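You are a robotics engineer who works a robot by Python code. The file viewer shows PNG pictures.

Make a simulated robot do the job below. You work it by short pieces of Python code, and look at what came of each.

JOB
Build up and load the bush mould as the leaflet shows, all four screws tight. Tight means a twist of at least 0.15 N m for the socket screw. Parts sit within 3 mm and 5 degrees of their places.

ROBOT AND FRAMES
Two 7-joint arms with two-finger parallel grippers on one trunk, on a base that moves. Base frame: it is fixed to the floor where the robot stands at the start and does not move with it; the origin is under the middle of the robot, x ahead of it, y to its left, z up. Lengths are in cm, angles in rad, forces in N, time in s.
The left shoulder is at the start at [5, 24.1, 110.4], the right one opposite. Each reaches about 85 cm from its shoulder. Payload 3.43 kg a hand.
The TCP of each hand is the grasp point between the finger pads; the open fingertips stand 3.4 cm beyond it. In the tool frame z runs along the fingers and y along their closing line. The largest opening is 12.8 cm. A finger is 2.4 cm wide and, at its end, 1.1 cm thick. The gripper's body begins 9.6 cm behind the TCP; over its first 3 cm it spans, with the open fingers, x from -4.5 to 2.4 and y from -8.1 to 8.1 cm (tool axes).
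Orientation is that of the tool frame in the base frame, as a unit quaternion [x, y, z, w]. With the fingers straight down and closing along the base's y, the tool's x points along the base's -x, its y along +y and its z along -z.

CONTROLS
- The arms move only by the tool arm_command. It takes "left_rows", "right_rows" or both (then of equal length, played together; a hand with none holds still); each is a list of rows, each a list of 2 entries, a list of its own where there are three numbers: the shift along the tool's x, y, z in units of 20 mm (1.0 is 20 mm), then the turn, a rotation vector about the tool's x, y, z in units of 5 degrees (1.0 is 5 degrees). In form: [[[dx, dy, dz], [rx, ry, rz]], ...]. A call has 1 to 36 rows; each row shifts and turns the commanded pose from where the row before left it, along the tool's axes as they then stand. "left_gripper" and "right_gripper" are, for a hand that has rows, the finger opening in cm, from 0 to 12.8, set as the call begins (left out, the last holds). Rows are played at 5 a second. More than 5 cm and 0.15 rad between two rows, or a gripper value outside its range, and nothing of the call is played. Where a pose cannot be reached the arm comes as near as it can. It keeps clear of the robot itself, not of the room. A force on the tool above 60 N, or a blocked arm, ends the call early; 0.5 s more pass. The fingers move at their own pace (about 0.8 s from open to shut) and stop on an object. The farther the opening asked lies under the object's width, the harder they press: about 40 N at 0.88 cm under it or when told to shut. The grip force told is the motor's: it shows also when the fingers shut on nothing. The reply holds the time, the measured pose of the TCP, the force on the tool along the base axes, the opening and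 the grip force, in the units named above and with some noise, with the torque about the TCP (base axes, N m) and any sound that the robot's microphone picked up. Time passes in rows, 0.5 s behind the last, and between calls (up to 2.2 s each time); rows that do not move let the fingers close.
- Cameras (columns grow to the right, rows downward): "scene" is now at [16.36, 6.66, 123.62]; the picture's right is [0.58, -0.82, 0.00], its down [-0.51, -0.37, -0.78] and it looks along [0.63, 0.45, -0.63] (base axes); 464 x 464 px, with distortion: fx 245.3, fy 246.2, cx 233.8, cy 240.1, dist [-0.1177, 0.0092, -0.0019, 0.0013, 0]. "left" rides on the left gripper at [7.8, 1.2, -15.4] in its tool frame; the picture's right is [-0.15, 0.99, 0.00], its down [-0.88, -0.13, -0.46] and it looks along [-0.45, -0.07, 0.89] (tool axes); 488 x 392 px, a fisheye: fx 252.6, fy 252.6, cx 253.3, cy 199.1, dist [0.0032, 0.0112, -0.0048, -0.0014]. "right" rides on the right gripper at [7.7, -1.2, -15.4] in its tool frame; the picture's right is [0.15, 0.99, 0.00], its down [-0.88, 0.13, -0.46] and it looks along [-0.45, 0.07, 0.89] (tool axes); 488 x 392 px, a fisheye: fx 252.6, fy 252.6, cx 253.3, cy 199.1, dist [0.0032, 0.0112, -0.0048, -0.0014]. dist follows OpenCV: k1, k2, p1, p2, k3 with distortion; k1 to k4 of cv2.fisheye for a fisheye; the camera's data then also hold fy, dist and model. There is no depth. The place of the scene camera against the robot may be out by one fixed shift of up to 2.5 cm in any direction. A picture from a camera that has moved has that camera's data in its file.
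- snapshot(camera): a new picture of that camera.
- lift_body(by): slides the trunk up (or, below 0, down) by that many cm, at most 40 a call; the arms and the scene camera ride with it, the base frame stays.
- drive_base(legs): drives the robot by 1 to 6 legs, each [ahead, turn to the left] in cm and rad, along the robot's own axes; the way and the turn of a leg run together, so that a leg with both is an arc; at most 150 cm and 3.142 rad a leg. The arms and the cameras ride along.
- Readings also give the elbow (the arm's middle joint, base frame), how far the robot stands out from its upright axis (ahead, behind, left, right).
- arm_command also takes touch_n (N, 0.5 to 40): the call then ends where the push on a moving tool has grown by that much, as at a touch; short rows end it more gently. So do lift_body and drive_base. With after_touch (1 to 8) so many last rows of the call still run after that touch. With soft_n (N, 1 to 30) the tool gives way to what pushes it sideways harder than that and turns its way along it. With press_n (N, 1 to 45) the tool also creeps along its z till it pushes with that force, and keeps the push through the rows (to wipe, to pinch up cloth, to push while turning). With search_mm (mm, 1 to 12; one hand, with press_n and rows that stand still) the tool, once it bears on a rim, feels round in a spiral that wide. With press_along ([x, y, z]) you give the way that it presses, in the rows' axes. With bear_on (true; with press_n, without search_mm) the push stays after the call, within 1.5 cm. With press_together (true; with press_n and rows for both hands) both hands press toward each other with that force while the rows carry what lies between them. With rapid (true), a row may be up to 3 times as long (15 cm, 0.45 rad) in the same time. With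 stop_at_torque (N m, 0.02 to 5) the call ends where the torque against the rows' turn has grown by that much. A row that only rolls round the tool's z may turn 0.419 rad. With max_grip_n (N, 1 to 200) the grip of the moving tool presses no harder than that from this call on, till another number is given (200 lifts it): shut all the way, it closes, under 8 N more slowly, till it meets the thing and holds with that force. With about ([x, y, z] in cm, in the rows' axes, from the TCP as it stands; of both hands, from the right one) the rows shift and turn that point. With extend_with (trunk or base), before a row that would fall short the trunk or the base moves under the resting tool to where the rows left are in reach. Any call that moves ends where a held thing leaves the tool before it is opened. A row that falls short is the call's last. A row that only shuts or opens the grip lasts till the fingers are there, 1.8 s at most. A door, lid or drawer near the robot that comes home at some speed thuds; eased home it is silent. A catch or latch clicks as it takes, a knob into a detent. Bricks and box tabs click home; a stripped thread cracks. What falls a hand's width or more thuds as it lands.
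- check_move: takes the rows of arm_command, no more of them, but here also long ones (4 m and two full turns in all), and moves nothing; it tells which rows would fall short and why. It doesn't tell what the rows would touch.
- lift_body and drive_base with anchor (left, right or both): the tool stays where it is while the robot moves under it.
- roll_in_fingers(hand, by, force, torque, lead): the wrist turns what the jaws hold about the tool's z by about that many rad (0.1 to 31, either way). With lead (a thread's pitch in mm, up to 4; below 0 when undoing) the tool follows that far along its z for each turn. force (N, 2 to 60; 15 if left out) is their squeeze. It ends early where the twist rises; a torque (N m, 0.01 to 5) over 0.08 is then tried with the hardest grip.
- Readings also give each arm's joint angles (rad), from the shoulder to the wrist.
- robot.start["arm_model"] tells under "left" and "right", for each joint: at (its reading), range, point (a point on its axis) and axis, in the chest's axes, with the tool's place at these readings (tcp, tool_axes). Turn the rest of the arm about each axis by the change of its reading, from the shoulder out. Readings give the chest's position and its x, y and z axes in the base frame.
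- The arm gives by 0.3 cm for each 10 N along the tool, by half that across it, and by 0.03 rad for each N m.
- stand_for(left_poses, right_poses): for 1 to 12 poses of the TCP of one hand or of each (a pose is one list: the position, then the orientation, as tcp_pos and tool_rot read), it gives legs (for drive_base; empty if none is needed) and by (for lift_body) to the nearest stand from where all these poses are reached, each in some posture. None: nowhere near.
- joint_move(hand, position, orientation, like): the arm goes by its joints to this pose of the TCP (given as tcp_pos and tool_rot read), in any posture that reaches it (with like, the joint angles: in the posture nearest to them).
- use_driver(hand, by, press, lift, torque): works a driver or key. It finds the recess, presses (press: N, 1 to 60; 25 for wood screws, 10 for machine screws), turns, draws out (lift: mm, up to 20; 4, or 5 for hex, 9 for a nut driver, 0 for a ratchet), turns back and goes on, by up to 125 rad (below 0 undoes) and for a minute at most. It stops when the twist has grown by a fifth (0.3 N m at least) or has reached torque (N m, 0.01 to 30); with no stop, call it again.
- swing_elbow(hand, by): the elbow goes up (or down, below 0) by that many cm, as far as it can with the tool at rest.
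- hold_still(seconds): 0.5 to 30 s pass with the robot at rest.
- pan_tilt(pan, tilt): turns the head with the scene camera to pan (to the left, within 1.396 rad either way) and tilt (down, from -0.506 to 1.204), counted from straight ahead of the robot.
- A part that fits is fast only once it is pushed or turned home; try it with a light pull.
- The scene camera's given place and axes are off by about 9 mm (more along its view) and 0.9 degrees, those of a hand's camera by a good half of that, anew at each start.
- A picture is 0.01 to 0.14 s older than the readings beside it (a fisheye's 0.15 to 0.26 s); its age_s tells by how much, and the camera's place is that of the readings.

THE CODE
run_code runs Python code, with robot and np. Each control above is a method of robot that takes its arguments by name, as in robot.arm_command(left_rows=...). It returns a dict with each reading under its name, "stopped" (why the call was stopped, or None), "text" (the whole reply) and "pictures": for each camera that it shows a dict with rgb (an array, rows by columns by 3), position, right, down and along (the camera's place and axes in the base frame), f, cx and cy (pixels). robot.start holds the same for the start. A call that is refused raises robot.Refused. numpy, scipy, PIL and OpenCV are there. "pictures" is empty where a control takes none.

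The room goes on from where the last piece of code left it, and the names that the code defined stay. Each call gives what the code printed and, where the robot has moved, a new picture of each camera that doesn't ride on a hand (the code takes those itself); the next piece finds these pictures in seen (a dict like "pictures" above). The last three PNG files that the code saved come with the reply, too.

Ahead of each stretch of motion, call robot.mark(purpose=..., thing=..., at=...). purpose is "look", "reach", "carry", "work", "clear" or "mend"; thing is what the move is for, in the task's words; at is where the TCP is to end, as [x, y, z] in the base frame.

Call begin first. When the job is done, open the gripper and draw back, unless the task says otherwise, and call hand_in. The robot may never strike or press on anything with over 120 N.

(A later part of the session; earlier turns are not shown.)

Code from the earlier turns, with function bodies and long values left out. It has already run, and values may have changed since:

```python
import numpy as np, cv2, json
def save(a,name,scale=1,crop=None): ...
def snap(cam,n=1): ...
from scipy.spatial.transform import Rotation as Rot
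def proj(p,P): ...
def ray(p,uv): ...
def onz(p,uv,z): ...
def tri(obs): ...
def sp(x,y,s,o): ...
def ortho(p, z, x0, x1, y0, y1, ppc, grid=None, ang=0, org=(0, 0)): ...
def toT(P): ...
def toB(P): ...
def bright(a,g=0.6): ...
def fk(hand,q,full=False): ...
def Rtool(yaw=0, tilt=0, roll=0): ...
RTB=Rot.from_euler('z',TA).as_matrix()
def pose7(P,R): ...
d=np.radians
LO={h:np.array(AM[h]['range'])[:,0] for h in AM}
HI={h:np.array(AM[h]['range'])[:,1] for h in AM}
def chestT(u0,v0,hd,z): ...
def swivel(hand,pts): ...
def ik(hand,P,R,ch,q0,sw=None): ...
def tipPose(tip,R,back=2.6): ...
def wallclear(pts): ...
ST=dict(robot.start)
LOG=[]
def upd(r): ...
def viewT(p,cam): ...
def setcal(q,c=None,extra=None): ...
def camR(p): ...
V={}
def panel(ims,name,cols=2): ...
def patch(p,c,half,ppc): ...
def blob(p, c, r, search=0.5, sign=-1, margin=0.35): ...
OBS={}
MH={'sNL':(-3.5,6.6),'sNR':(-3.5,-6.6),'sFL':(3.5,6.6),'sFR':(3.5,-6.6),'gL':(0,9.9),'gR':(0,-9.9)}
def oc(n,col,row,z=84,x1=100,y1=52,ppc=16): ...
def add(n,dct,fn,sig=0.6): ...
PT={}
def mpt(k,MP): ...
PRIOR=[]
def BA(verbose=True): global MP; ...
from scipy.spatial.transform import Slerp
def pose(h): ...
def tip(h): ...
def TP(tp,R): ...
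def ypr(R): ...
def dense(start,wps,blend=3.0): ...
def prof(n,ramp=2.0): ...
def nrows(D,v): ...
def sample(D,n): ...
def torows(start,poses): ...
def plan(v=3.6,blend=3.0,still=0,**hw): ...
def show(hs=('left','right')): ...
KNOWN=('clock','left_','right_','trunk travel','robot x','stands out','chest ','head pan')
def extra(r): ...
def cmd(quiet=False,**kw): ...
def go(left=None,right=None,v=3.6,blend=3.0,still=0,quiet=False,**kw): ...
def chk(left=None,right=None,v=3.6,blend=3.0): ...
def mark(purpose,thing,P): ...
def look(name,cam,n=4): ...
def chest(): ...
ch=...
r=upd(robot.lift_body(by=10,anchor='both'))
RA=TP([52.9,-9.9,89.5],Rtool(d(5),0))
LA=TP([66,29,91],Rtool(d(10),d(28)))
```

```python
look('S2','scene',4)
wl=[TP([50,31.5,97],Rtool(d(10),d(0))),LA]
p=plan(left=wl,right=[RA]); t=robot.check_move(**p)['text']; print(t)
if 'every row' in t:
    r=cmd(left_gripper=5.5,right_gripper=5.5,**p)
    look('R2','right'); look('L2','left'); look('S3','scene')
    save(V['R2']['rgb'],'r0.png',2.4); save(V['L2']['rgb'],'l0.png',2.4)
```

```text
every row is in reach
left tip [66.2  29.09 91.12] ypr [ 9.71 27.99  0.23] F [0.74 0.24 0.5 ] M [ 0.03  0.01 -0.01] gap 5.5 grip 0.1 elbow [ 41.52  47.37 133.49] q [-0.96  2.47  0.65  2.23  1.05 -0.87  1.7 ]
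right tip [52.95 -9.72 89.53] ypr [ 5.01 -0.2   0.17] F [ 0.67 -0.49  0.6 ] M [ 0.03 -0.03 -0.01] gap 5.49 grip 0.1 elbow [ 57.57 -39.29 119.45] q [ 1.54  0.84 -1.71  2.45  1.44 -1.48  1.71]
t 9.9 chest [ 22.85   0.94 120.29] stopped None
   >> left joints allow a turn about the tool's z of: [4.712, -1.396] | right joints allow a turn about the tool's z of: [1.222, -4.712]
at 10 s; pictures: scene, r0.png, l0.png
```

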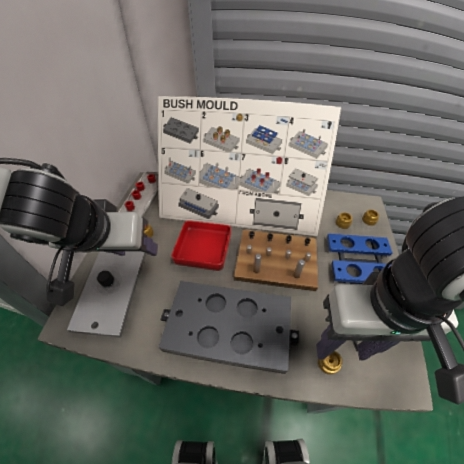

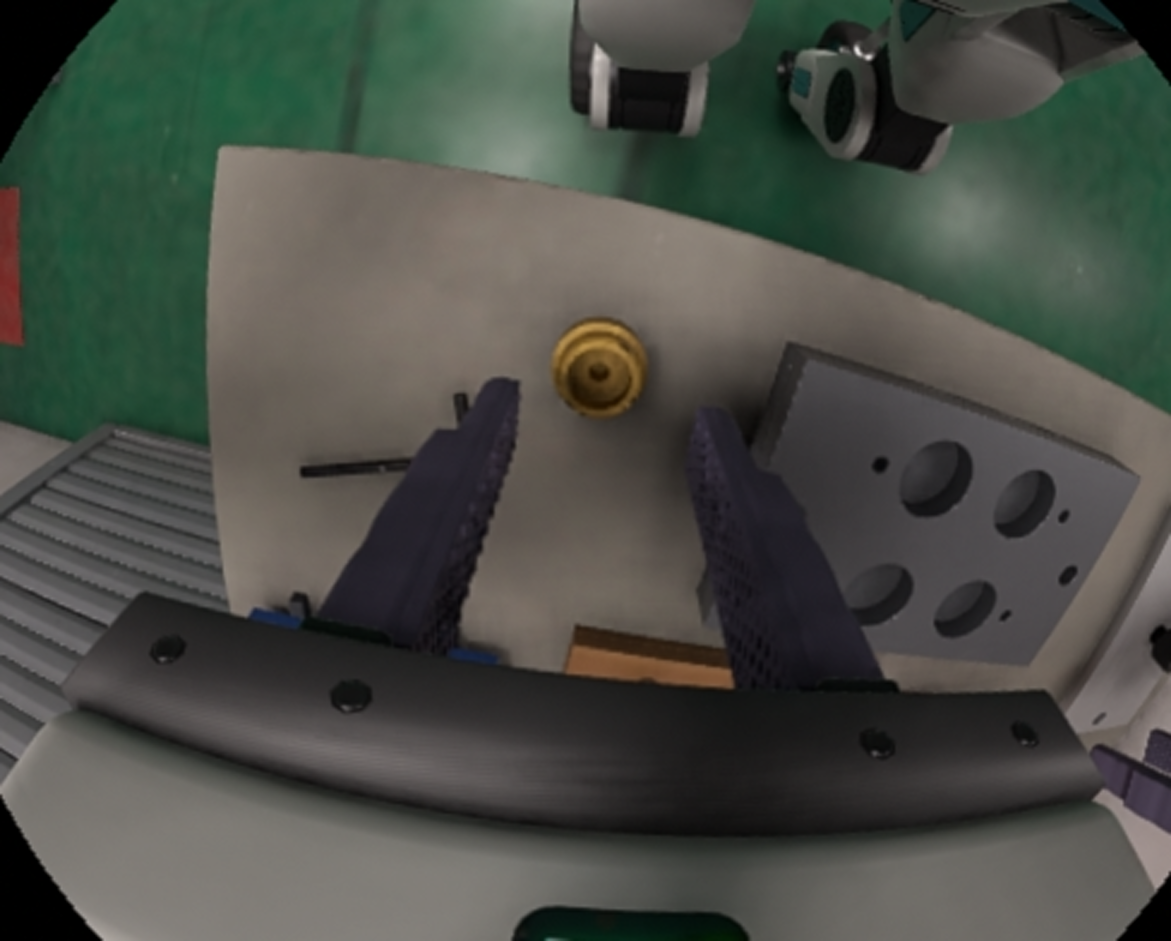

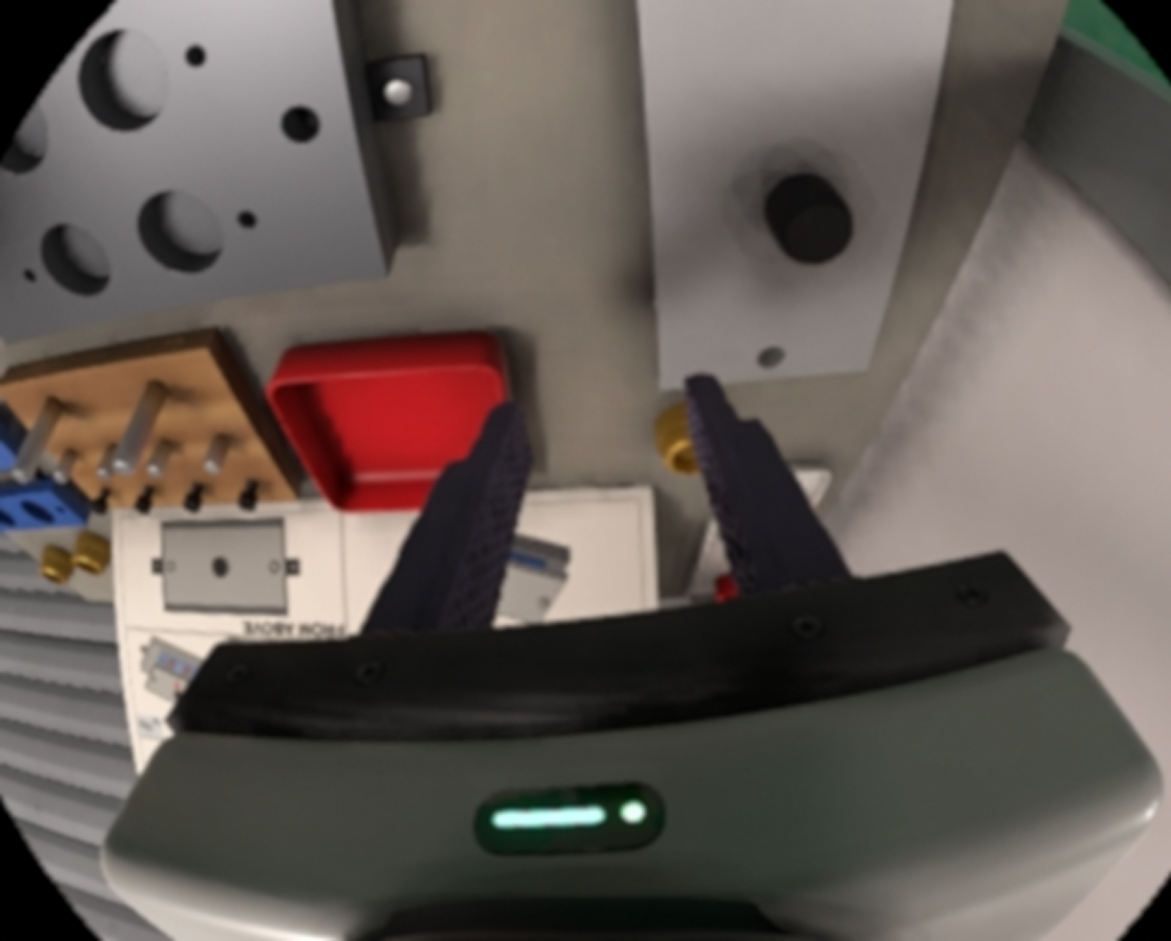

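```python
def jq(h): return np.array(ST[h+'_joint angles'],float)
def armpts(h,q,ch=None):
    c,Rc=ch or chest(); P,R,pts,_=fk(h,q,True); return Rc@P+c,Rc@R,pts@Rc.T+c
def handcorners(P,R):
    c=[[x,y,z] for x in (-4.5,3) for y in (-8.1,8.1) for z in (-9.6,-16)]+[[10,0,-15],[0,3,3.4],[0,-3,3.4]]
    return P+np.array(c)@R.T
q0=jq('left'); print(armpts('left',q0)[0],pose('left')[0])
for tp,yw,tl in (([66,29,91],10,28),([62,22,92],0,25),([72,30,92],10,25)):
  for sw in (30,50):
    q1,e,pts,w=ik('left',*TP(tp,Rtool(d(yw),d(tl))),chest(),np.array([0.3,0.5,0,1.5,1.0,-1.,0]),d(sw)); print(tp,sw,q1,round(e,2))
    for t in np.linspace(0,1,7):
        P,R,pts=armpts('left',q0+(q1-q0)*t); hc=handcorners(P,R)
        print('    ',P+3.4*R[:,2],ypr(R),'elbow',pts[3],'wall %.1f'%wallclear(pts),'hand vmax %.1f zmin %.1f'%(hc[:,1].max(),hc[:,2].min()))
```

```text
[64.53 28.78 94.  ] [64.63 28.81 94.12]
[66, 29, 91] 30 [ 0.42  0.41 -0.4   2.23  0.38 -1.97  0.61] 0.0
     [66.1  29.05 90.99] [ 9.72 27.96  0.17] elbow [ 41.55  47.3  133.26] wall 8.9 hand vmax 36.6 zmin 91.0
     [66.15 45.56 96.6 ] [23.1  38.21  8.08] elbow [ 31.66  53.22 131.87] wall 9.2 hand vmax 49.5 zmin 96.2
     [61.18 55.68 97.37] [34.51 41.36 10.84] elbow [ 23.3   56.15 125.63] wall 7.0 hand vmax 58.1 zmin 96.8
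     [57.03 57.92 93.51] [39.58 37.92 10.24] elbow [ 19.05  56.   116.09] wall 6.2 hand vmax 60.2 zmin 93.0
     [57.15 52.83 88.67] [36.65 31.48  7.32] elbow [ 20.16  52.89 105.94] wall 7.9 hand vmax 56.2 zmin 88.3
     [61.19 42.34 87.07] [26.26 26.99  2.98] elbow [26.14 47.16 98.11] wall 12.3 hand vmax 48.1 zmin 86.9
     [66. 29. 91.] [10. 28. -0.] elbow [34.87 39.27 94.82] wall 17.2 hand vmax 36.6 zmin 91.0
[66, 29, 91] 50 [ 0.61  0.67 -0.66  2.23  0.62 -1.82  0.9 ] 0.0
     [66.1  29.05 90.99] [ 9.72 27.96  0.17] elbow [ 41.55  47.3  133.26] wall 8.9 hand vmax 36.6 zmin 91.0
     [65.63 45.32 96.29] [24.75 36.86  7.27] elbow [ 32.15  52.55 133.04] wall 9.3 hand vmax 49.4 zmin 95.9
     [60.71 54.83 97.04] [36.75 39.05  8.56] elbow [ 24.18  55.6  128.17] wall 7.1 hand vmax 57.2 zmin 96.6
     [57.   56.52 93.47] [41.78 35.19  6.76] elbow [ 20.07  56.42 119.99] wall 6.2 hand vmax 58.8 zmin 93.1
     [57.51 51.31 89.11] [38.44 29.23  3.47] elbow [ 21.07  55.08 110.97] wall 7.9 hand vmax 55.5 zmin 88.9
     [61.52 41.29 87.76] [27.23 25.91  0.12] elbow [ 26.85  51.68 103.81] wall 11.1 hand vmax 47.7 zmin 87.8
     [66. 29. 91.] [10. 28. -0.] elbow [ 35.63  46.36 100.63] wall 13.1 hand vmax 36.6 zmin 91.0
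[62, 22, 92] 30 [ 0.6   0.52 -0.69  2.34  0.63 -1.99  0.86] 0.12
     [66.1  29.05 90.99] [ 9.72 27.96  0.17] elbow [ 41.55  47.3  133.26] wall 8.9 hand vmax 36.6 zmin 91.0
     [64.42 45.64 95.66] [25.46 35.78  7.84] elbow [ 31.66  52.93 132.54] wall 9.5 hand vmax 49.6 zmin 95.3
     [58.52 54.11 95.32] [37.11 36.18  9.35] elbow [ 23.46  55.93 126.77] wall 7.9 hand vmax 56.5 zmin 94.8
     [54.63 53.75 91.02] [40.46 30.45  7.43] elbow [ 19.66  56.26 117.63] wall 8.1 hand vmax 56.8 zmin 90.6
     [55.31 46.29 87.05] [34.47 23.6   3.43] elbow [ 21.49  54.   107.97] wall 10.7 hand vmax 51.7 zmin 86.9
     [58.95 34.68 87.11] [20.17 21.11 -0.69] elbow [ 28.28  49.34 100.88] wall 14.3 hand vmax 42.3 zmin 87.1
     [62.03 22.   91.96] [-0.1  25.16 -0.22] elbow [37.71 42.59 98.5 ] wall 14.5 hand vmax 30.2 zmin 91.9
[62, 22, 92] 50 [ 0.7   0.6  -0.79  2.34  0.71 -1.93  0.96] 0.0
     [66.1  29.05 90.99] [ 9.72 27.96  0.17] elbow [ 41.55  47.3  133.26] wall 8.9 hand vmax 36.6 zmin 91.0
     [64.3  45.66 95.71] [26.18 35.53  7.45] elbow [ 31.7   52.73 132.95] wall 9.5 hand vmax 49.6 zmin 95.3
     [58.42 53.94 95.41] [38.23 35.67  8.28] elbow [ 23.58  55.76 127.55] wall 7.9 hand vmax 56.4 zmin 95.0
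     [54.71 53.34 91.17] [41.71 29.78  5.84] elbow [ 19.9   56.37 118.76] wall 8.0 hand vmax 56.7 zmin 90.9
     [55.58 45.73 87.35] [35.57 23.02  1.74] elbow [ 21.9   54.63 109.48] wall 10.6 hand vmax 51.4 zmin 87.3
     [59.15 34.22 87.49] [20.79 20.84 -1.85] elbow [ 28.88  50.67 102.8 ] wall 13.7 hand vmax 42.1 zmin 87.4
     [62. 22. 92.] [-0. 25. -0.] elbow [ 38.47  44.66 100.86] wall 12.9 hand vmax 30.1 zmin 92.0
[72, 30, 92] 30 [ 0.62  0.36 -0.42  1.95  0.43 -1.95  0.55] 0.0
     [66.1  29.05 90.99] [ 9.72 27.96  0.17] elbow [ 41.55  47.3  133.26] wall 8.9 hand vmax 36.6 zmin 91.0
     [67.56 47.47 98.4 ] [25.76 40.58  7.44] elbow [ 31.12  53.26 132.12] wall 8.3 hand vmax 51.0 zmin 98.0
     [62.44 59.47 99.86] [39.71 44.17  8.87] elbow [ 22.72  56.17 125.5 ] wall 4.3 hand vmax 61.7 zmin 99.4
     [58.3  62.6  95.12] [46.09 39.31  7.45] elbow [ 19.34  55.95 115.45] wall 2.3 hand vmax 64.7 zmin 94.7
     [59.65 57.13 89.  ] [42.6  30.76  4.55] elbow [ 22.15  52.76 105.35] wall 3.1 hand vmax 60.4 zmin 88.8
     [65.7  45.24 87.1 ] [29.78 24.7   0.89] elbow [30.05 46.87 98.65] wall 8.2 hand vmax 51.4 zmin 87.0
     [72. 30. 92.] [10. 25. -0.] elbow [40.04 38.74 97.5 ] wall 14.4 hand vmax 37.7 zmin 92.0
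[72, 30, 92] 50 [ 0.79  0.6  -0.7   1.95  0.7  -1.79  0.81] 0.0
     [66.1  29.05 90.99] [ 9.72 27.96  0.17] elbow [ 41.55  47.3  133.26] wall 8.9 hand vmax 36.6 zmin 91.0
     [66.87 47.26 97.8 ] [27.35 38.78  6.58] elbow [ 31.52  52.67 133.19] wall 8.4 hand vmax 51.0 zmin 97.5
     [61.84 58.41 98.98] [41.51 41.    6.47] elbow [ 23.38  55.69 127.81] wall 4.4 hand vmax 60.6 zmin 98.6
     [58.35 60.72 94.52] [47.46 35.62  3.78] elbow [ 19.99  56.39 119.  ] wall 2.2 hand vmax 62.7 zmin 94.3
     [60.23 54.98 89.14] [43.43 27.81  0.4 ] elbow [ 22.56  54.82 109.91] wall 3.0 hand vmax 59.4 zmin 89.1
     [66.14 43.69 87.76] [30.01 23.39 -2.23] elbow [ 30.17  51.05 103.82] wall 7.0 hand vmax 50.6 zmin 87.6
     [72. 30. 92.] [10. 25. -0.] elbow [ 40.17  45.18 102.86] wall 9.9 hand vmax 37.7 zmin 92.0
at 10 s; pictures: none, as the robot has not moved
```

```python
def handpts(P,R):
    c=[[x,y,z] for x in (-4.5,3) for y in (-8.1,0,8.1) for z in (-9.6,-16)]+[[10,0,-15],[0,4,3.4],[0,-4,3.4],[0,4,-3],[0,-4,-3]]
    return P+np.array(c)@R.T
def wd(p): return np.hypot(np.maximum(50.5-p[...,0],0),np.maximum(49.3-p[...,1],0))
def evalpath(h,qa,qb,n=15):
    Pa=armpts(h,qa)[0];Pb=armpts(h,qb)[0]; hw=99;aw=99;zm=999;dev=0;L=0;pp=Pa
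    for t in np.linspace(0,1,n):
        P,R,pts=armpts(h,qa+(qb-qa)*t); hc=handpts(P,R)
        hw=min(hw,wd(hc).min()); aw=min(aw,wallclear(pts),wd(pts[6])); zm=min(zm,hc[:,2].min())
        s=np.clip((P-Pa)@(Pb-Pa)/max(np.sum((Pb-Pa)**2),1e-6),0,1); dev=max(dev,np.linalg.norm(P-Pa-s*(Pb-Pa))); L+=np.linalg.norm(P-pp);pp=P
    return hw,aw,zm,dev,L
out=[]
for tp in ([40,40,90],[36,44,90],[42,34,88],[48,28,90],[50,15,92],[55,20,92],[34,40,88],[30,46,88]):
  for yw in (-40,-15,10):
   for tl in (0,15):
    for sw in (45,70):
        q1,e,pts,w=ik('left',*TP(tp,Rtool(d(yw),d(tl))),chest(),np.array([0.3,0.9,-0.5,2.2,1.0,-1.5,0.8]),d(sw))
        if e<0.3 and q1[1]<1.4: out.append((evalpath('left',q0,q1,11),tp,yw,tl,round(np.degrees(w)),q1))
out.sort(key=lambda o:-min(o[0][0],o[0][1]-5))
for o in out[:14]: print(np.round(o[0],1),*o[1:])
```

```text
[ 0.   6.8 90.  12.4 44.1] [36, 44, 90] -40 15 50 [-0.66  0.59  1.05  2.45  1.35 -1.99 -0.8 ]
[ 0.   7.9 90.   7.1 37.2] [36, 44, 90] -40 15 70 [-1.03  0.74  1.15  2.45  1.47 -1.65 -0.74]
[ 0.   6.5 87.9 22.3 53.4] [48, 28, 90] -40 0 62 [ 0.66  0.91 -0.71  2.44  1.27 -1.99  0.36]
[ 0.   6.3 88.2 22.5 53.3] [48, 28, 90] -40 0 70 [ 0.83  1.   -0.91  2.44  1.33 -1.86  0.4 ]
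[ 0.   6.5 87.9 22.3 53.4] [48, 28, 90] -15 0 62 [ 0.66  0.91 -0.71  2.44  1.27 -1.99  0.79]
[ 0.   6.3 88.3 22.5 53.3] [48, 28, 90] -15 0 70 [ 0.83  1.   -0.91  2.44  1.33 -1.86  0.84]
[ 0.   6.5 88.  22.3 53.5] [48, 28, 90] 10 0 62 [ 0.66  0.91 -0.71  2.44  1.27 -1.99  1.23]
[ 0.   6.3 88.3 22.5 53.3] [48, 28, 90] 10 0 70 [ 0.83  1.   -0.91  2.44  1.33 -1.86  1.27]
[ 0.   6.3 85.1 24.2 66.7] [50, 15, 92] 10 15 68 [ 1.13  0.46 -1.32  2.49  1.11 -1.99  1.85]
[ 0.   6.3 85.1 24.  66.4] [50, 15, 92] 10 15 70 [ 1.17  0.46 -1.35  2.49  1.12 -1.97  1.87]
[ 0.   5.6 87.4 24.4 60.8] [55, 20, 92] -40 15 47 [ 0.63  0.62 -0.64  2.39  1.06 -1.99  0.34]
[ 0.   5.4 88.7 23.8 58.3] [55, 20, 92] -40 15 70 [ 1.01  0.86 -1.06  2.39  1.24 -1.64  0.5 ]
[ 0.   5.9 87.1 24.9 61.8] [55, 20, 92] -15 15 53 [ 0.75  0.64 -0.82  2.43  1.   -1.99  0.9 ]
[ 0.   5.7 87.9 24.3 60. ] [55, 20, 92] -15 15 70 [ 1.05  0.79 -1.14  2.43  1.13 -1.74  1.04]
at 10 s; pictures: none, as the robot has not moved
```

```python
def jac(h,q):
    P,R,pts,axs=fk(h,q,True); return P,R,np.concatenate([np.cross(axs,P-pts).T,axs.T*25])
def sim(h,q,start,wps,ch=None,blend=3.0,n=60):
    c,Rc=ch or chest(); D=dense(start,wps,blend); qs=[];err=0;q=np.array(q,float)
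    for P,R in sample(D,n):
        Pc=Rc.T@(P-c);Rr=Rc.T@R
        for it in range(4):
            p,r,J=jac(h,q); e=np.r_[Pc-p,25*Rot.from_matrix(Rr@r.T).as_rotvec()]
            w=np.ones(7)
            for k in range(3):
                Jw=J*w; dq=w*(Jw.T@np.linalg.solve(Jw@Jw.T+1.0*np.eye(6),e))
                bad=((q+dq>HI[h]-.03)&(dq>0))|((q+dq<LO[h]+.03)&(dq<0))
                if not bad.any(): break
                w[bad]=0
            q=q+dq
        err=max(err,np.linalg.norm(e)); qs.append(q.copy())
    return np.array(qs),err
qprev=np.array([0.58,2.08,-0.45,2.46,1.98,-1.37,0.59]); Pp,Rp,_=armpts('left',qprev)
qs,e=sim('left',qprev,(Pp,Rp),wl); print(qs[-1],e,'actual',q0)
qprev=np.array([1.92,0.12,-1.34,1.55,1.92,-1.84,1.53]); Pp,Rp,_=armpts('right',qprev)
qs,e=sim('right',qprev,(Pp,Rp),[RA]); print(qs[-1],e,'actual',jq('right'))
for A in ([43,39,89],[41,40,89],[40,41,91],[38,42,89]):
    w=[TP([50,31.5,92],Rtool(d(10),0)),TP(A,Rtool(d(10),0))]
    qs,e=sim('left',q0,pose('left'),w); qa=qs[-1]; print(A,qa,round(e,2),armpts('left',qa)[2][3],'min wall',min(wallclear(armpts('left',q)[2]) for q in qs))
    for tp,yw,tl,sw in ((A,10,0,50),([52,32,89],10,10,45),([66,29,91],10,28,30),([77.3,35.1,89],10,25,25)):
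        q1,e,pts,w=ik('left',*TP(tp,Rtool(d(yw),d(tl))),chest(),np.array([0.3,0.9,-0.5,2.2,1.0,-1.5,0.8]),d(sw))
        print('     ->',tp,q1,round(e,2),round(np.degrees(w)),np.round(evalpath('left',qa,q1),1))
```

```text
[-0.91  2.54  0.58  2.23  1.05 -0.8   1.76] 0.00010663856524410096 actual [-0.96  2.47  0.65  2.23  1.05 -0.87  1.7 ]
[ 1.49  0.84 -1.66  2.45  1.42 -1.52  1.7 ] 1.4440600225812242e-07 actual [ 1.54  0.84 -1.71  2.45  1.44 -1.48  1.71]
[43, 39, 89] [-0.04  1.79 -0.25  2.47  1.48 -1.22  0.89] 0.0 [ 20.37  55.84 126.41] min wall 8.906662929861273
     -> [43, 39, 89] [-0.16  1.02  0.2   2.47  1.22 -1.99  0.72] 0.04 61 [ 3.9 12.7 88.9  1.6  3.5]
     -> [52, 32, 89] [ 0.36  0.86 -0.4   2.43  0.98 -1.99  0.94] 0.05 54 [ 3.9 12.7 87.7  1.5 11.5]
     -> [66, 29, 91] [ 0.42  0.41 -0.4   2.23  0.38 -1.97  0.61] 0.0 30 [ 1.8 11.6 87.1  4.7 26.2]
     -> [77.3, 35.1, 89] [ 0.64  0.32 -0.31  1.68  0.37 -1.77  0.33] 0.0 25 [ 0.   5.5 88.1  8.  37.7]
[41, 40, 89] [ 0.1   1.93 -0.46  2.48  1.52 -1.07  0.82] 0.35 [ 19.21  54.6  130.4 ] min wall 8.909115536911822
     -> [41, 40, 89] [-0.33  1.    0.38  2.49  1.23 -1.99  0.65] 0.13 61 [ 4.3 12.9 88.6  4.   8.5]
     -> [52, 32, 89] [ 0.36  0.86 -0.4   2.43  0.98 -1.99  0.94] 0.05 54 [ 4.2 12.9 87.4  1.6 13.7]
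     -> [66, 29, 91] [ 0.42  0.41 -0.4   2.23  0.38 -1.97  0.61] 0.0 30 [ 1.9 11.7 86.8  4.3 27.9]
     -> [77.3, 35.1, 89] [ 0.64  0.32 -0.31  1.68  0.37 -1.77  0.33] 0.0 25 [ 0.   5.6 88.6  7.4 39.2]
[40, 41, 91] [ 0.25  2.01 -0.57  2.48  1.64 -1.06  0.7 ] 0.66 [ 17.15  53.36 132.56] min wall 8.9104232024327
     -> [40, 41, 91] [-0.41  1.05  0.54  2.49  1.34 -1.99  0.64] 0.37 63 [ 4.1 12.6 90.5  5.3 11.2]
     -> [52, 32, 89] [ 0.36  0.86 -0.4   2.43  0.98 -1.99  0.94] 0.05 54 [ 3.9 12.5 88.   1.8 15.3]
     -> [66, 29, 91] [ 0.42  0.41 -0.4   2.23  0.38 -1.97  0.61] 0.0 30 [ 1.5 11.2 87.6  4.3 29.1]
     -> [77.3, 35.1, 89] [ 0.64  0.32 -0.31  1.68  0.37 -1.77  0.33] 0.0 25 [ 0.   5.3 89.   7.1 40.1]
[38, 42, 89] [ 0.21  2.09 -0.7   2.48  1.59 -0.91  0.65] 0.98 [ 17.23  52.47 134.46] min wall 8.913295656943083
     -> [38, 42, 89] [-0.54  0.94  0.63  2.49  1.25 -1.99  0.5 ] 0.61 61 [ 4.2 13.  87.8  8.1 17.1]
     -> [52, 32, 89] [ 0.36  0.86 -0.4   2.43  0.98 -1.99  0.94] 0.05 54 [ 4.3 12.9 86.6  2.3 17.7]
     -> [66, 29, 91] [ 0.42  0.41 -0.4   2.23  0.38 -1.97  0.61] 0.0 30 [ 1.7 11.4 85.6  4.6 31.6]
     -> [77.3, 35.1, 89] [ 0.64  0.32 -0.31  1.68  0.37 -1.77  0.33] 0.0 25 [ 0.   5.4 87.5  6.9 42. ]
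at 10 s; pictures: none, as the robot has not moved
```

```python
RAD={'lidN':.68,'lidF':.68,'aL':.36,'aR':.36,'bL':.36,'bR':.36,'i1h':.4,'lfK':.85}
def auto(n,keys,search=0.5,sig=0.25):
    for k in keys:
        r=RAD.get(k,0.35 if k[0]=='s' else 0.7)
        uv,i=blob(V[n],PT[k],r,search=search)
        ok=i['con']<-15 and abs(i['r']/r-1)<0.25
        print(n,k,'off',i['xy']-PT[k][:2],'r %.2f con %.0f rms %.1f'%(i['r'],i['con'],i['rms']),'' if ok else 'REJECTED')
        if ok: OBS[n,k]=(uv,sig)
auto('R2',list(MH)+['i1h'])
auto('L2',['sNL','sFL','sFR','gL','lidF'])
auto('S2',list(MH)+['lidN','lidF','aL','aR','bL','bR','i1h'])
auto('S1',['lidN','lidF','aL','aR','bL','bR','i1h'])
auto('R1',['lidN','aL','aR','bR','i1h'])
auto('L1',['lidN'])
add('R2',dict(tFR=(220,146),keyL=(301,472),keyS=(460,395),wFR=(575,644)),lambda c,r:sp(c,r,2.4,(0,0)))
add('L2',dict(lfK=(221,567),lfL=(293,566),lfR=(157,566),lfBL=(654,486),wFL=(208,343),g1=(124,466),c1=(213,467),c2=(157,470)),lambda c,r:sp(c,r,2.4,(0,0)))
dd=BA()
def circ(c,r,n=48):
    a=np.linspace(0,2*np.pi,n); return np.array(c,float)+r*np.stack([np.cos(a),np.sin(a),0*a],1)
def overlay(n,curves,center=None,half=40,s=8,g=0.75):
    p=V[n]; c=proj(p,center)[0] if center is not None else proj(p,np.concatenate(curves)).mean(0)
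    x0,y0=int(c[0]-half),int(c[1]-half)
    M=np.array([[s,0,-x0*s+(s-1)/2],[0,s,-y0*s+(s-1)/2]],float)
    im=bright(cv2.warpAffine(p['rgb'],M,(2*half*s,2*half*s),flags=cv2.INTER_CUBIC),g).copy()
    cols=[(0,255,0),(0,255,255),(255,0,255),(255,255,0),(255,120,0),(255,255,255)]
    for i,cv in enumerate(curves):
        uv=proj(p,cv)@M[:,:2].T+M[:,2]
        for x in uv: cv2.circle(im,(int(round(x[0]*16)),int(round(x[1]*16))),16,cols[i%6],-1,cv2.LINE_AA,4)
    cv2.putText(im,n,(4,16),0,.6,(255,255,0),1)
    return im
print(PT['i1h'],PT['tFR'],PT['tFL'])
c=PT['i1h']
panel([overlay(n,[circ([c[0],c[1],85],1.65),circ([c[0],c[1],85],1.2),circ([c[0],c[1],82.2],1.95),circ([c[0],c[1],83.8],1.95)],half=h,s=s) for n,h,s in (('R2',32,10),('R0',16,20),('S1',23,14),('S0',16,20))],'a.png')
```

```text
R2 sNL off [0.02 0.18] r 0.38 con -65 rms 3.0 
R2 sNR off [-0.02  0.07] r 0.38 con -57 rms 1.7 
R2 sFL off [0.05 0.16] r 0.37 con -60 rms 3.3 
R2 sFR off [-0.72 -0.05] r 0.46 con -34 rms 5.2 REJECTED
R2 gL off [0.06 0.21] r 0.70 con -60 rms 4.3 
R2 gR off [0.55 0.  ] r 0.98 con 6 rms 2.2 REJECTED
R2 i1h off [-0.03 -0.  ] r 0.41 con -37 rms 4.5 
L2 sNL off [-0.1   0.24] r 0.37 con -155 rms 2.3 
L2 sFL off [-0.12  0.19] r 0.36 con -101 rms 1.6 
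L2 sFR off [-0.15  0.26] r 0.32 con -72 rms 1.5 
L2 gL off [-0.1   0.19] r 0.69 con -124 rms 3.0 
L2 lidF off [-0.05  0.13] r 0.73 con -74 rms 2.3 
S2 sNL off [-0.01  0.01] r 0.38 con -66 rms 3.1 
S2 sNR off [-0.05  0.01] r 0.40 con -101 rms 2.8 
S2 sFL off [-0.03 -0.01] r 0.34 con -73 rms 3.5 
S2 sFR off [-0.09  0.02] r 0.33 con -78 rms 2.3 
S2 gL off [-0.14 -0.07] r 0.73 con -60 rms 4.3 
S2 gR off [-0.11  0.01] r 0.72 con -60 rms 4.1 
S2 lidN off [-0.05 -0.  ] r 0.74 con -93 rms 4.4 
S2 lidF off [-0.17 -0.02] r 0.72 con -60 rms 2.0 
S2 aL off [-0.06  0.06] r 0.37 con -101 rms 3.1 
S2 aR off [-0.02  0.02] r 0.37 con -102 rms 3.0 
S2 bL off [-0.04  0.05] r 0.36 con -83 rms 3.6 
S2 bR off [-0.02  0.07] r 0.40 con -66 rms 3.3 
S2 i1h off [-0.09  0.  ] r 0.38 con -107 rms 8.2 
S1 lidN off [-0.01 -0.02] r 0.75 con -84 rms 4.6 
S1 lidF off [-0.    0.01] r 0.73 con -49 rms 3.6 
S1 aL off [-0.01  0.04] r 0.37 con -98 rms 5.4 
S1 aR off [0.02 0.01] r 0.38 con -99 rms 3.7 
S1 bL off [-0.02  0.01] r 0.37 con -83 rms 3.8 
S1 bR off [-0.01  0.05] r 0.41 con -76 rms 3.4 
S1 i1h off [-0.04 -0.01] r 0.40 con -93 rms 4.9 
R1 lidN off [0.08 0.09] r 0.72 con -119 rms 3.3 
R1 aL off [ 0.03 -0.05] r 0.36 con -98 rms 2.0 
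R1 aR off [0.01 0.02] r 0.37 con -95 rms 2.2 
R1 bR off [ 0.02 -0.04] r 0.35 con -77 rms 2.1 
R1 i1h off [-0.02  0.06] r 0.36 con -134 rms 4.8 
L1 lidN off [-0.02 -0.03] r 0.69 con -113 rms 2.4 
scene0 [-1.06 -0.09  1.91] [ 0.43 -0.22  0.62] sd [0.13 0.15 0.14] [0.11 0.11 0.09]
scene [-1.17 -0.27  1.92] [ 0.46 -0.18  0.64] sd [0.11 0.1  0.13] [0.09 0.1  0.08]
left [ 0.31  0.5  -0.65] [ 0.01 -0.02  0.15] sd [0.11 0.15 0.09] [0.13 0.08 0.09]
right [0.44 0.23 0.8 ] [-0.04  0.01 -0.04] sd [0.1  0.1  0.14] [0.08 0.08 0.08]
mould [56.894, 9.663, 85.255, 0.0, 3.39, 6.387, 9.574] sd [0.07 0.1  0.13 0.   0.01 0.01 0.02]
L0 4 rms 0.46 {}
L1 8 rms 0.43 {'gR': [-0.3, -0.8]}
L2 13 rms 0.22 {}
R0 22 rms 0.56 {}
R1 35 rms 0.27 {}
R2 9 rms 0.14 {}
S0 44 rms 0.24 {}
S1 45 rms 0.20 {}
S2 13 rms 0.14 {}
[52.87 -9.63 84.07] [ 45.96 -29.07  82.27] [46.16 48.44 82.24]
at 10 s; pictures: a.png
```

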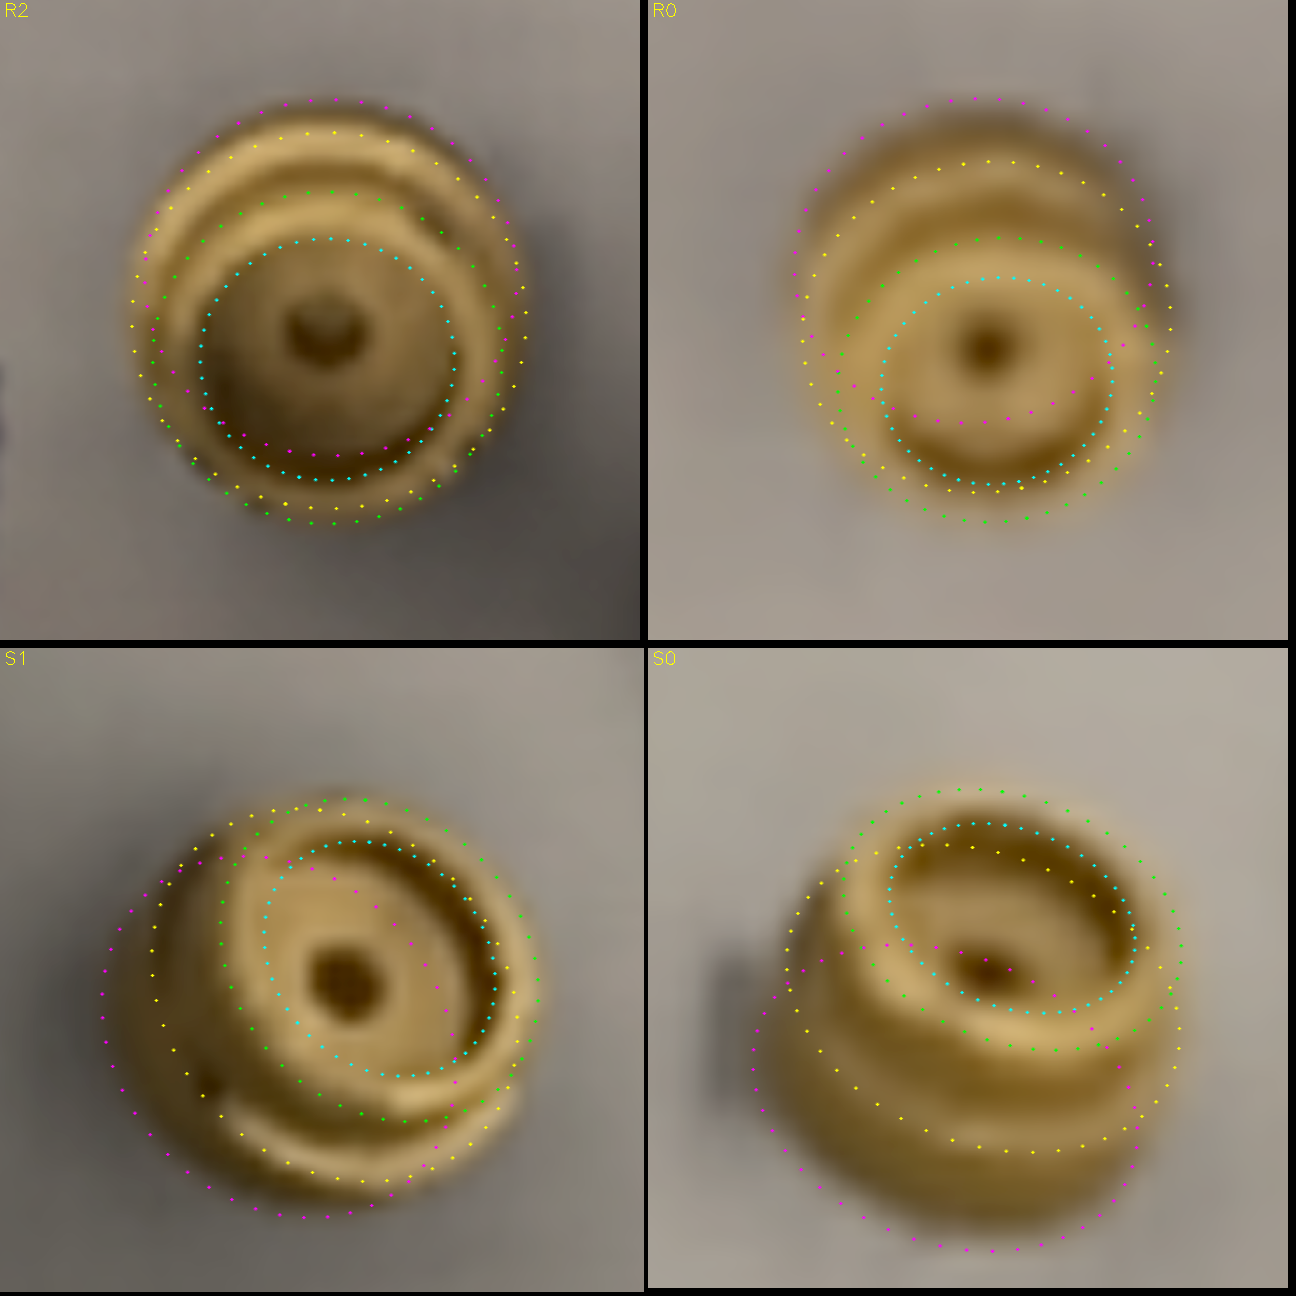

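```python
def seg(a,b,n=12): return np.linspace(a,b,n)
def fingercurves(n,gap):
    P,R=V[n]['tool']; out=[]
    for s in (1,-1):
        y=s*gap/2; yo=s*(gap/2+1.1)
        c=np.concatenate([seg([1.2,y,3.4],[-1.2,y,3.4]),seg([1.2,y,3.4],[1.2,y,0]),seg([-1.2,y,3.4],[-1.2,y,0]),seg([1.2,y,3.4],[1.2,yo,3.4],6),seg([1.2,yo,3.4],[1.2,yo,0])])
        out.append(P+c@R.T)
    return out
panel([overlay(n,fingercurves(n,5.5),half=75,s=5,g=.55) for n in ('R2','L2')],'a.png')
```

```text
at 10 s; pictures: a.png
```

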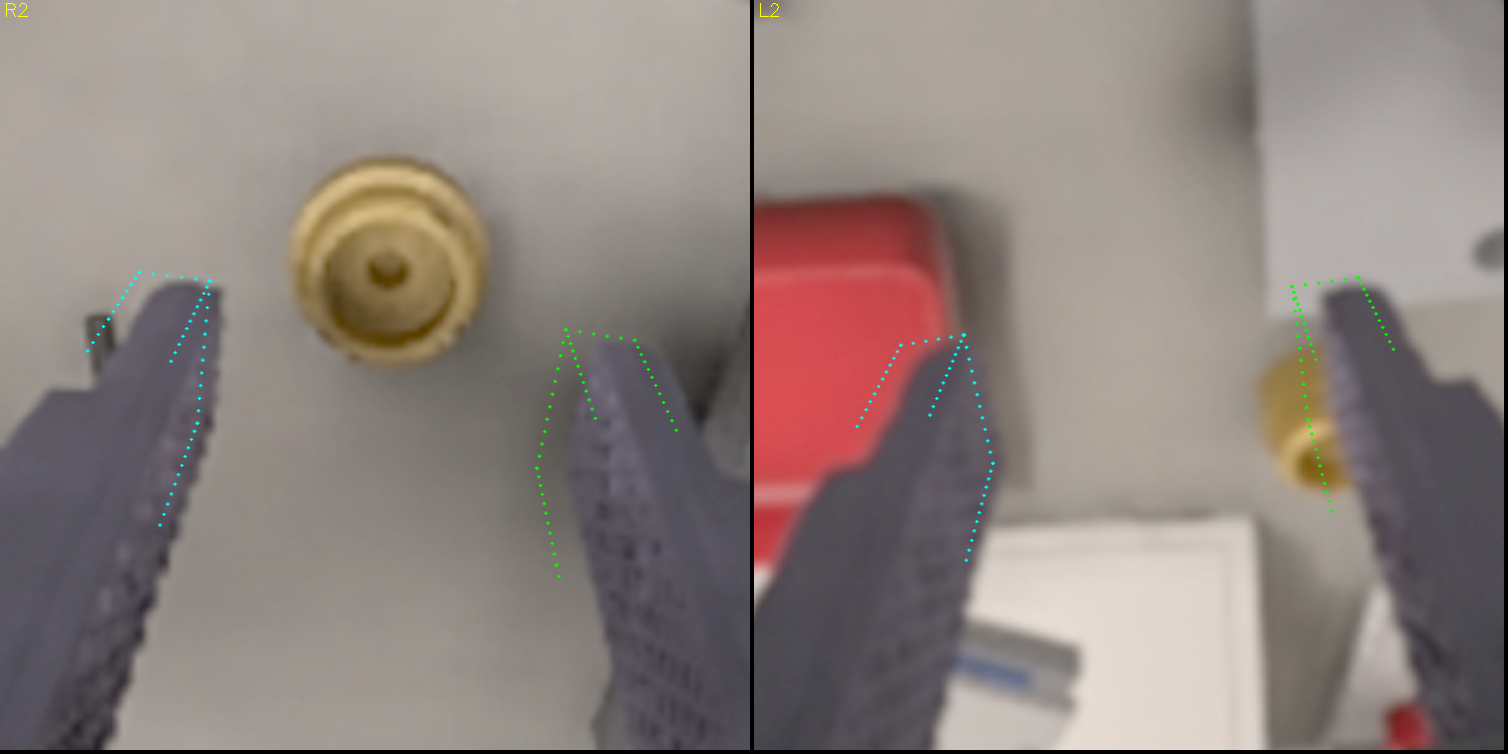

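```python
def posefrom(r,h): return toT(np.array(r[h+'_tcp_pos'],float)),RTB.T@Rot.from_quat(r[h+'_tool_rot']).as_matrix()
for n,h,r in (('R0','right',robot.start),('L0','left',robot.start),('R1','right',LOG[1]),('L1','left',LOG[1])): V[n]['tool']=posefrom(r,h)
MOUNT={}
def mounts():
    for h in ('right','left'):
        ts=[];Rs=[]
        for n in V:
            if V[n]['cam']==h and 'tool' in V[n] and n not in('RT','LT'):
                P,R=V[n]['tool']; ts.append(R.T@(V[n]['P0']-P)); Rs.append(R.T@V[n]['R0'])
        MOUNT[h]=(np.mean(ts,0),Rot.from_matrix(Rs).mean().as_matrix()); print(h,np.round(MOUNT[h][0],3).tolist(),np.std(ts,0),len(ts))
mounts()
for n,h,src in (('RT','right','R2'),('LT','left','L2')):
    q=dict(V[src]); q['P0'],q['R0']=MOUNT[h]; q['tool']=(np.zeros(3),np.eye(3)); V[n]=setcal(q)
def crop(n,c,half=12,s=14,g=.55):
    x0,y0=int(c[0]-half),int(c[1]-half)
    M=np.array([[s,0,-x0*s+(s-1)/2],[0,s,-y0*s+(s-1)/2]],float)
    im=bright(cv2.warpAffine(V[n]['rgb'],M,(2*half*s,2*half*s),flags=cv2.INTER_CUBIC),g).copy()
    x=np.array(c)@M[:,:2].T+M[:,2]; cv2.drawMarker(im,(int(x[0]),int(x[1])),(0,255,0),0,10,1)
    cv2.putText(im,'%s %.1f %.1f'%(n,c[0],c[1]),(4,16),0,.5,(255,255,0),1); return im
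hs={'R1':[(168,649),(351,695),(877,742),(1024,733)],'L1':[(238,675),(371,673),(807,629),(972,597)]}
panel([crop(n,sp(*c,2.4,(0,0)),g=.5) for n in hs for c in hs[n]],'a.png',4)
fc={'R2':[(517,382),(512,452),(697,412),(686,470)],'L2':[(516,402),(533,464),(686,378),(690,440)]}
panel([crop(n,sp(*c,2.4,(0,0))) for n in fc for c in fc[n]],'b.png',4)
```

```text
right [7.779, -1.091, -15.519] [0.07 0.03 0.03] 3
left [7.825, 1.231, -15.517] [0.03 0.04 0.03] 3
at 10 s; pictures: a.png, b.png
```

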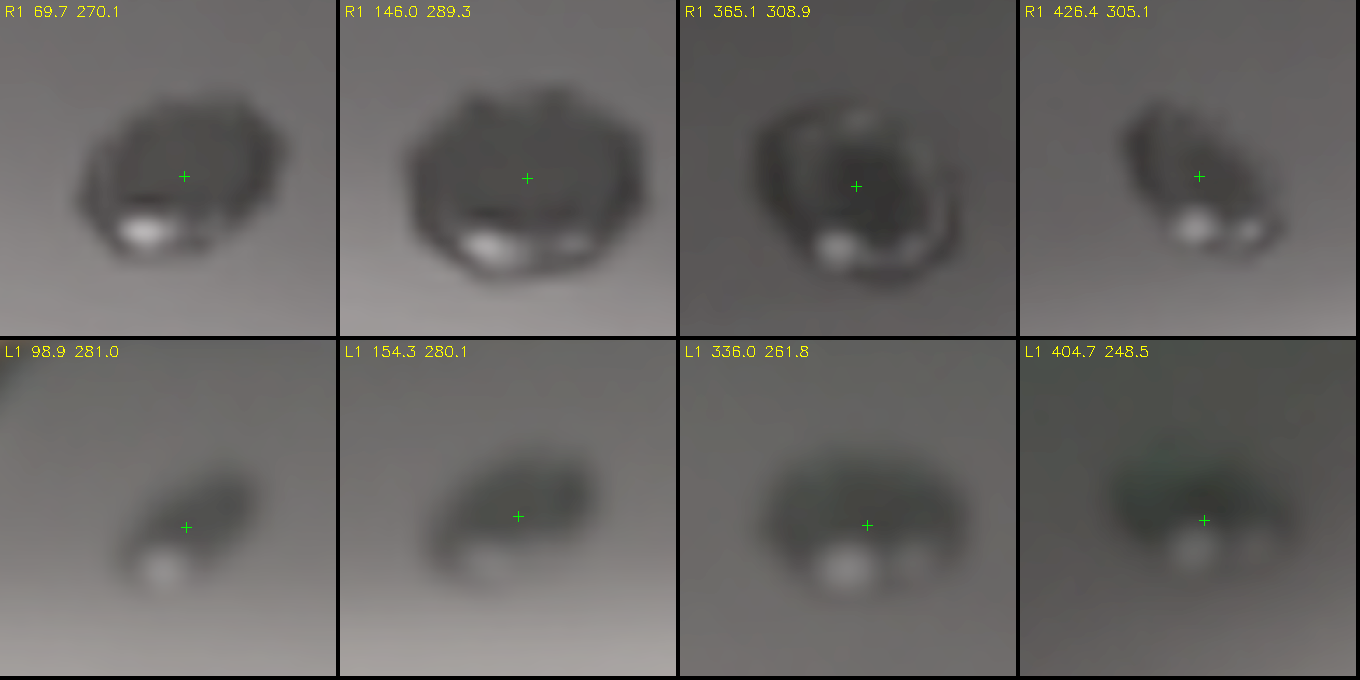

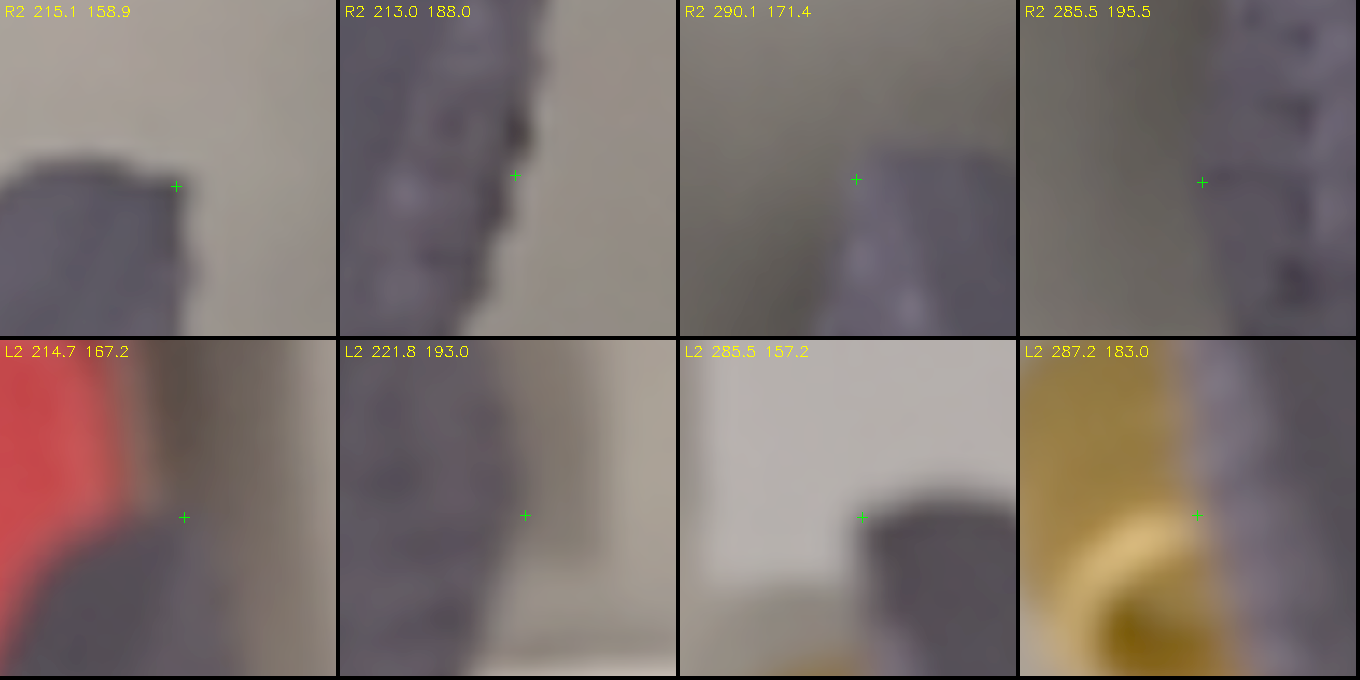

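```python
for k,uv in dict(h1=(69.6,270.2),h2=(146.0,289.8),h3=(365.1,309.3),h4=(426.6,305.3),fm=(215.8,158.3),fp=(290.4,169.6)).items(): OBS['RT',k]=(np.array(uv),0.4)
for k,uv in dict(h1=(99.2,280.8),h2=(153.9,279.9),h3=(336.0,261.4),h4=(404.6,248.2),fm=(214.2,166.6),fp=(285.2,156.3)).items(): OBS['LT',k]=(np.array(uv),0.4)
PT.update(h1=np.array([2.4,-5.5,-10.]),h2=np.array([2.4,-3,-10.]),h3=np.array([2.4,3,-10.]),h4=np.array([2.4,5.5,-10.]),fm=np.array([1.2,-2.8,3.4]),fp=np.array([1.2,2.8,3.4]))
mir=np.array([1,-1,1])
def toolprior(P,M,C):
    return np.r_[(P['h1']-mir*P['h4'])/.01,(P['h2']-mir*P['h3'])/.01,(P['fm']-mir*P['fp'])/.02,(P['fp']-[1.2,2.8,3.4])/[.1,.15,.1]]
PRIOR[:]=[toolprior]
dd=BA()
for k in ('h1','h2','fm','i1h','tFL','tFR'): print(k,PT[k])
print(dd['RT'],dd['LT'])
```

```text
scene0 [-0.8   0.11  1.87] [ 0.5  -0.17  0.73] sd [0.1  0.12 0.09] [0.11 0.1  0.07]
scene [-0.87 -0.12  1.95] [ 0.54 -0.14  0.77] sd [0.06 0.08 0.06] [0.09 0.08 0.05]
left [-0.04  0.45 -0.66] [-0.12  0.12  0.29] sd [0.02 0.06 0.04] [0.06 0.04 0.04]
right [0.12 0.   0.84] [-0.19 -0.02  0.1 ] sd [0.02 0.06 0.05] [0.05 0.05 0.03]
mould [56.922, 9.358, 85.122, -0.001, 3.398, 6.392, 9.582] sd [0.04 0.02 0.06 0.   0.01 0.01 0.02]
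L0 4 rms 0.43 {}
L1 8 rms 0.37 {'gR': [-0.4, -0.8]}
L2 13 rms 0.25 {}
LT 6 rms 0.48 {'fm': [1.3, 0.2]}
R0 22 rms 0.58 {}
R1 35 rms 0.30 {}
R2 9 rms 0.18 {}
RT 6 rms 0.35 {}
S0 44 rms 0.25 {}
S1 45 rms 0.20 {}
S2 13 rms 0.15 {}
h1 [  2.45  -5.31 -10.76]
h2 [  2.45  -2.92 -10.76]
fm [ 1.2  -2.91  3.36]
i1h [52.87 -9.96 83.85]
tFL [46.25 48.27 82.06]
tFR [ 45.88 -29.42  82.06]
{'h1': array([-0.05,  0.39]), 'h2': array([-0.  ,  0.04]), 'h3': array([-0.02, -0.24]), 'h4': array([-0.27, -0.13]), 'fm': array([-0.33, -0.05]), 'fp': array([ 0.43, -0.91])} {'h1': array([-0.24,  0.28]), 'h2': array([-0.12,  0.38]), 'h3': array([-0.1, -0.1]), 'h4': array([-0.03, -0.68]), 'fm': array([1.31, 0.24]), 'fp': array([-0.02,  0.41])}
at 10 s; pictures: none, as the robot has not moved
```

```python
wl=[TP([51,31.5,92],Rtool(d(20),0)),TP([43.3,38.8,89],Rtool(d(30),0))]
wr=[TP([52.87,-9.96,86.5],Rtool(d(5),0)),TP([52.87,-9.96,83.8],Rtool(d(5),0))]
chk(left=wl,right=wr)
mark('reach','brass insert (near right)',wr[-1][0])
r=go(left=wl,right=wr)
look('R3','right')
c=PT['i1h']
def inscurves(c,zb=82.0): return [circ([c[0],c[1],zb+2.8],1.65),circ([c[0],c[1],zb+2.8],1.2),circ([c[0],c[1],zb],1.97),circ([c[0],c[1],zb+1.5],1.97),circ([c[0],c[1],zb+1.85],.4,16)]
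panel([overlay('R3',inscurves(c),half=50,s=8)],'a.png',1)
```

```text
{'left_rows': 9, 'right_rows': 9} every row is in reach
left tip [43.06 38.71 88.67] ypr [30.05 -0.25 -0.26] F [-1.19  0.27 -0.2 ] M [0.05 0.01 0.  ] gap 5.5 grip 0.1 elbow [ 20.04  56.07 124.98] q [-0.02  1.75 -0.25  2.47  1.47 -1.26  1.24]
right tip [ 52.86 -10.03  83.91] ypr [ 4.9   0.2  -0.16] F [ 0.96 -0.82  0.5 ] M [-0.03 -0.01 -0.01] gap 5.49 grip 0.3 elbow [ 57.46 -39.29 116.11] q [ 1.41  0.82 -1.81  2.41  1.23 -1.42  1.71]
t 12.2 chest [ 23.     1.03 120.11] stopped None
   >> left joints allow a turn about the tool's z of: [4.189, -1.745] | right joints allow a turn about the tool's z of: [1.396, -4.887]
at 12 s; pictures: scene, a.png
```

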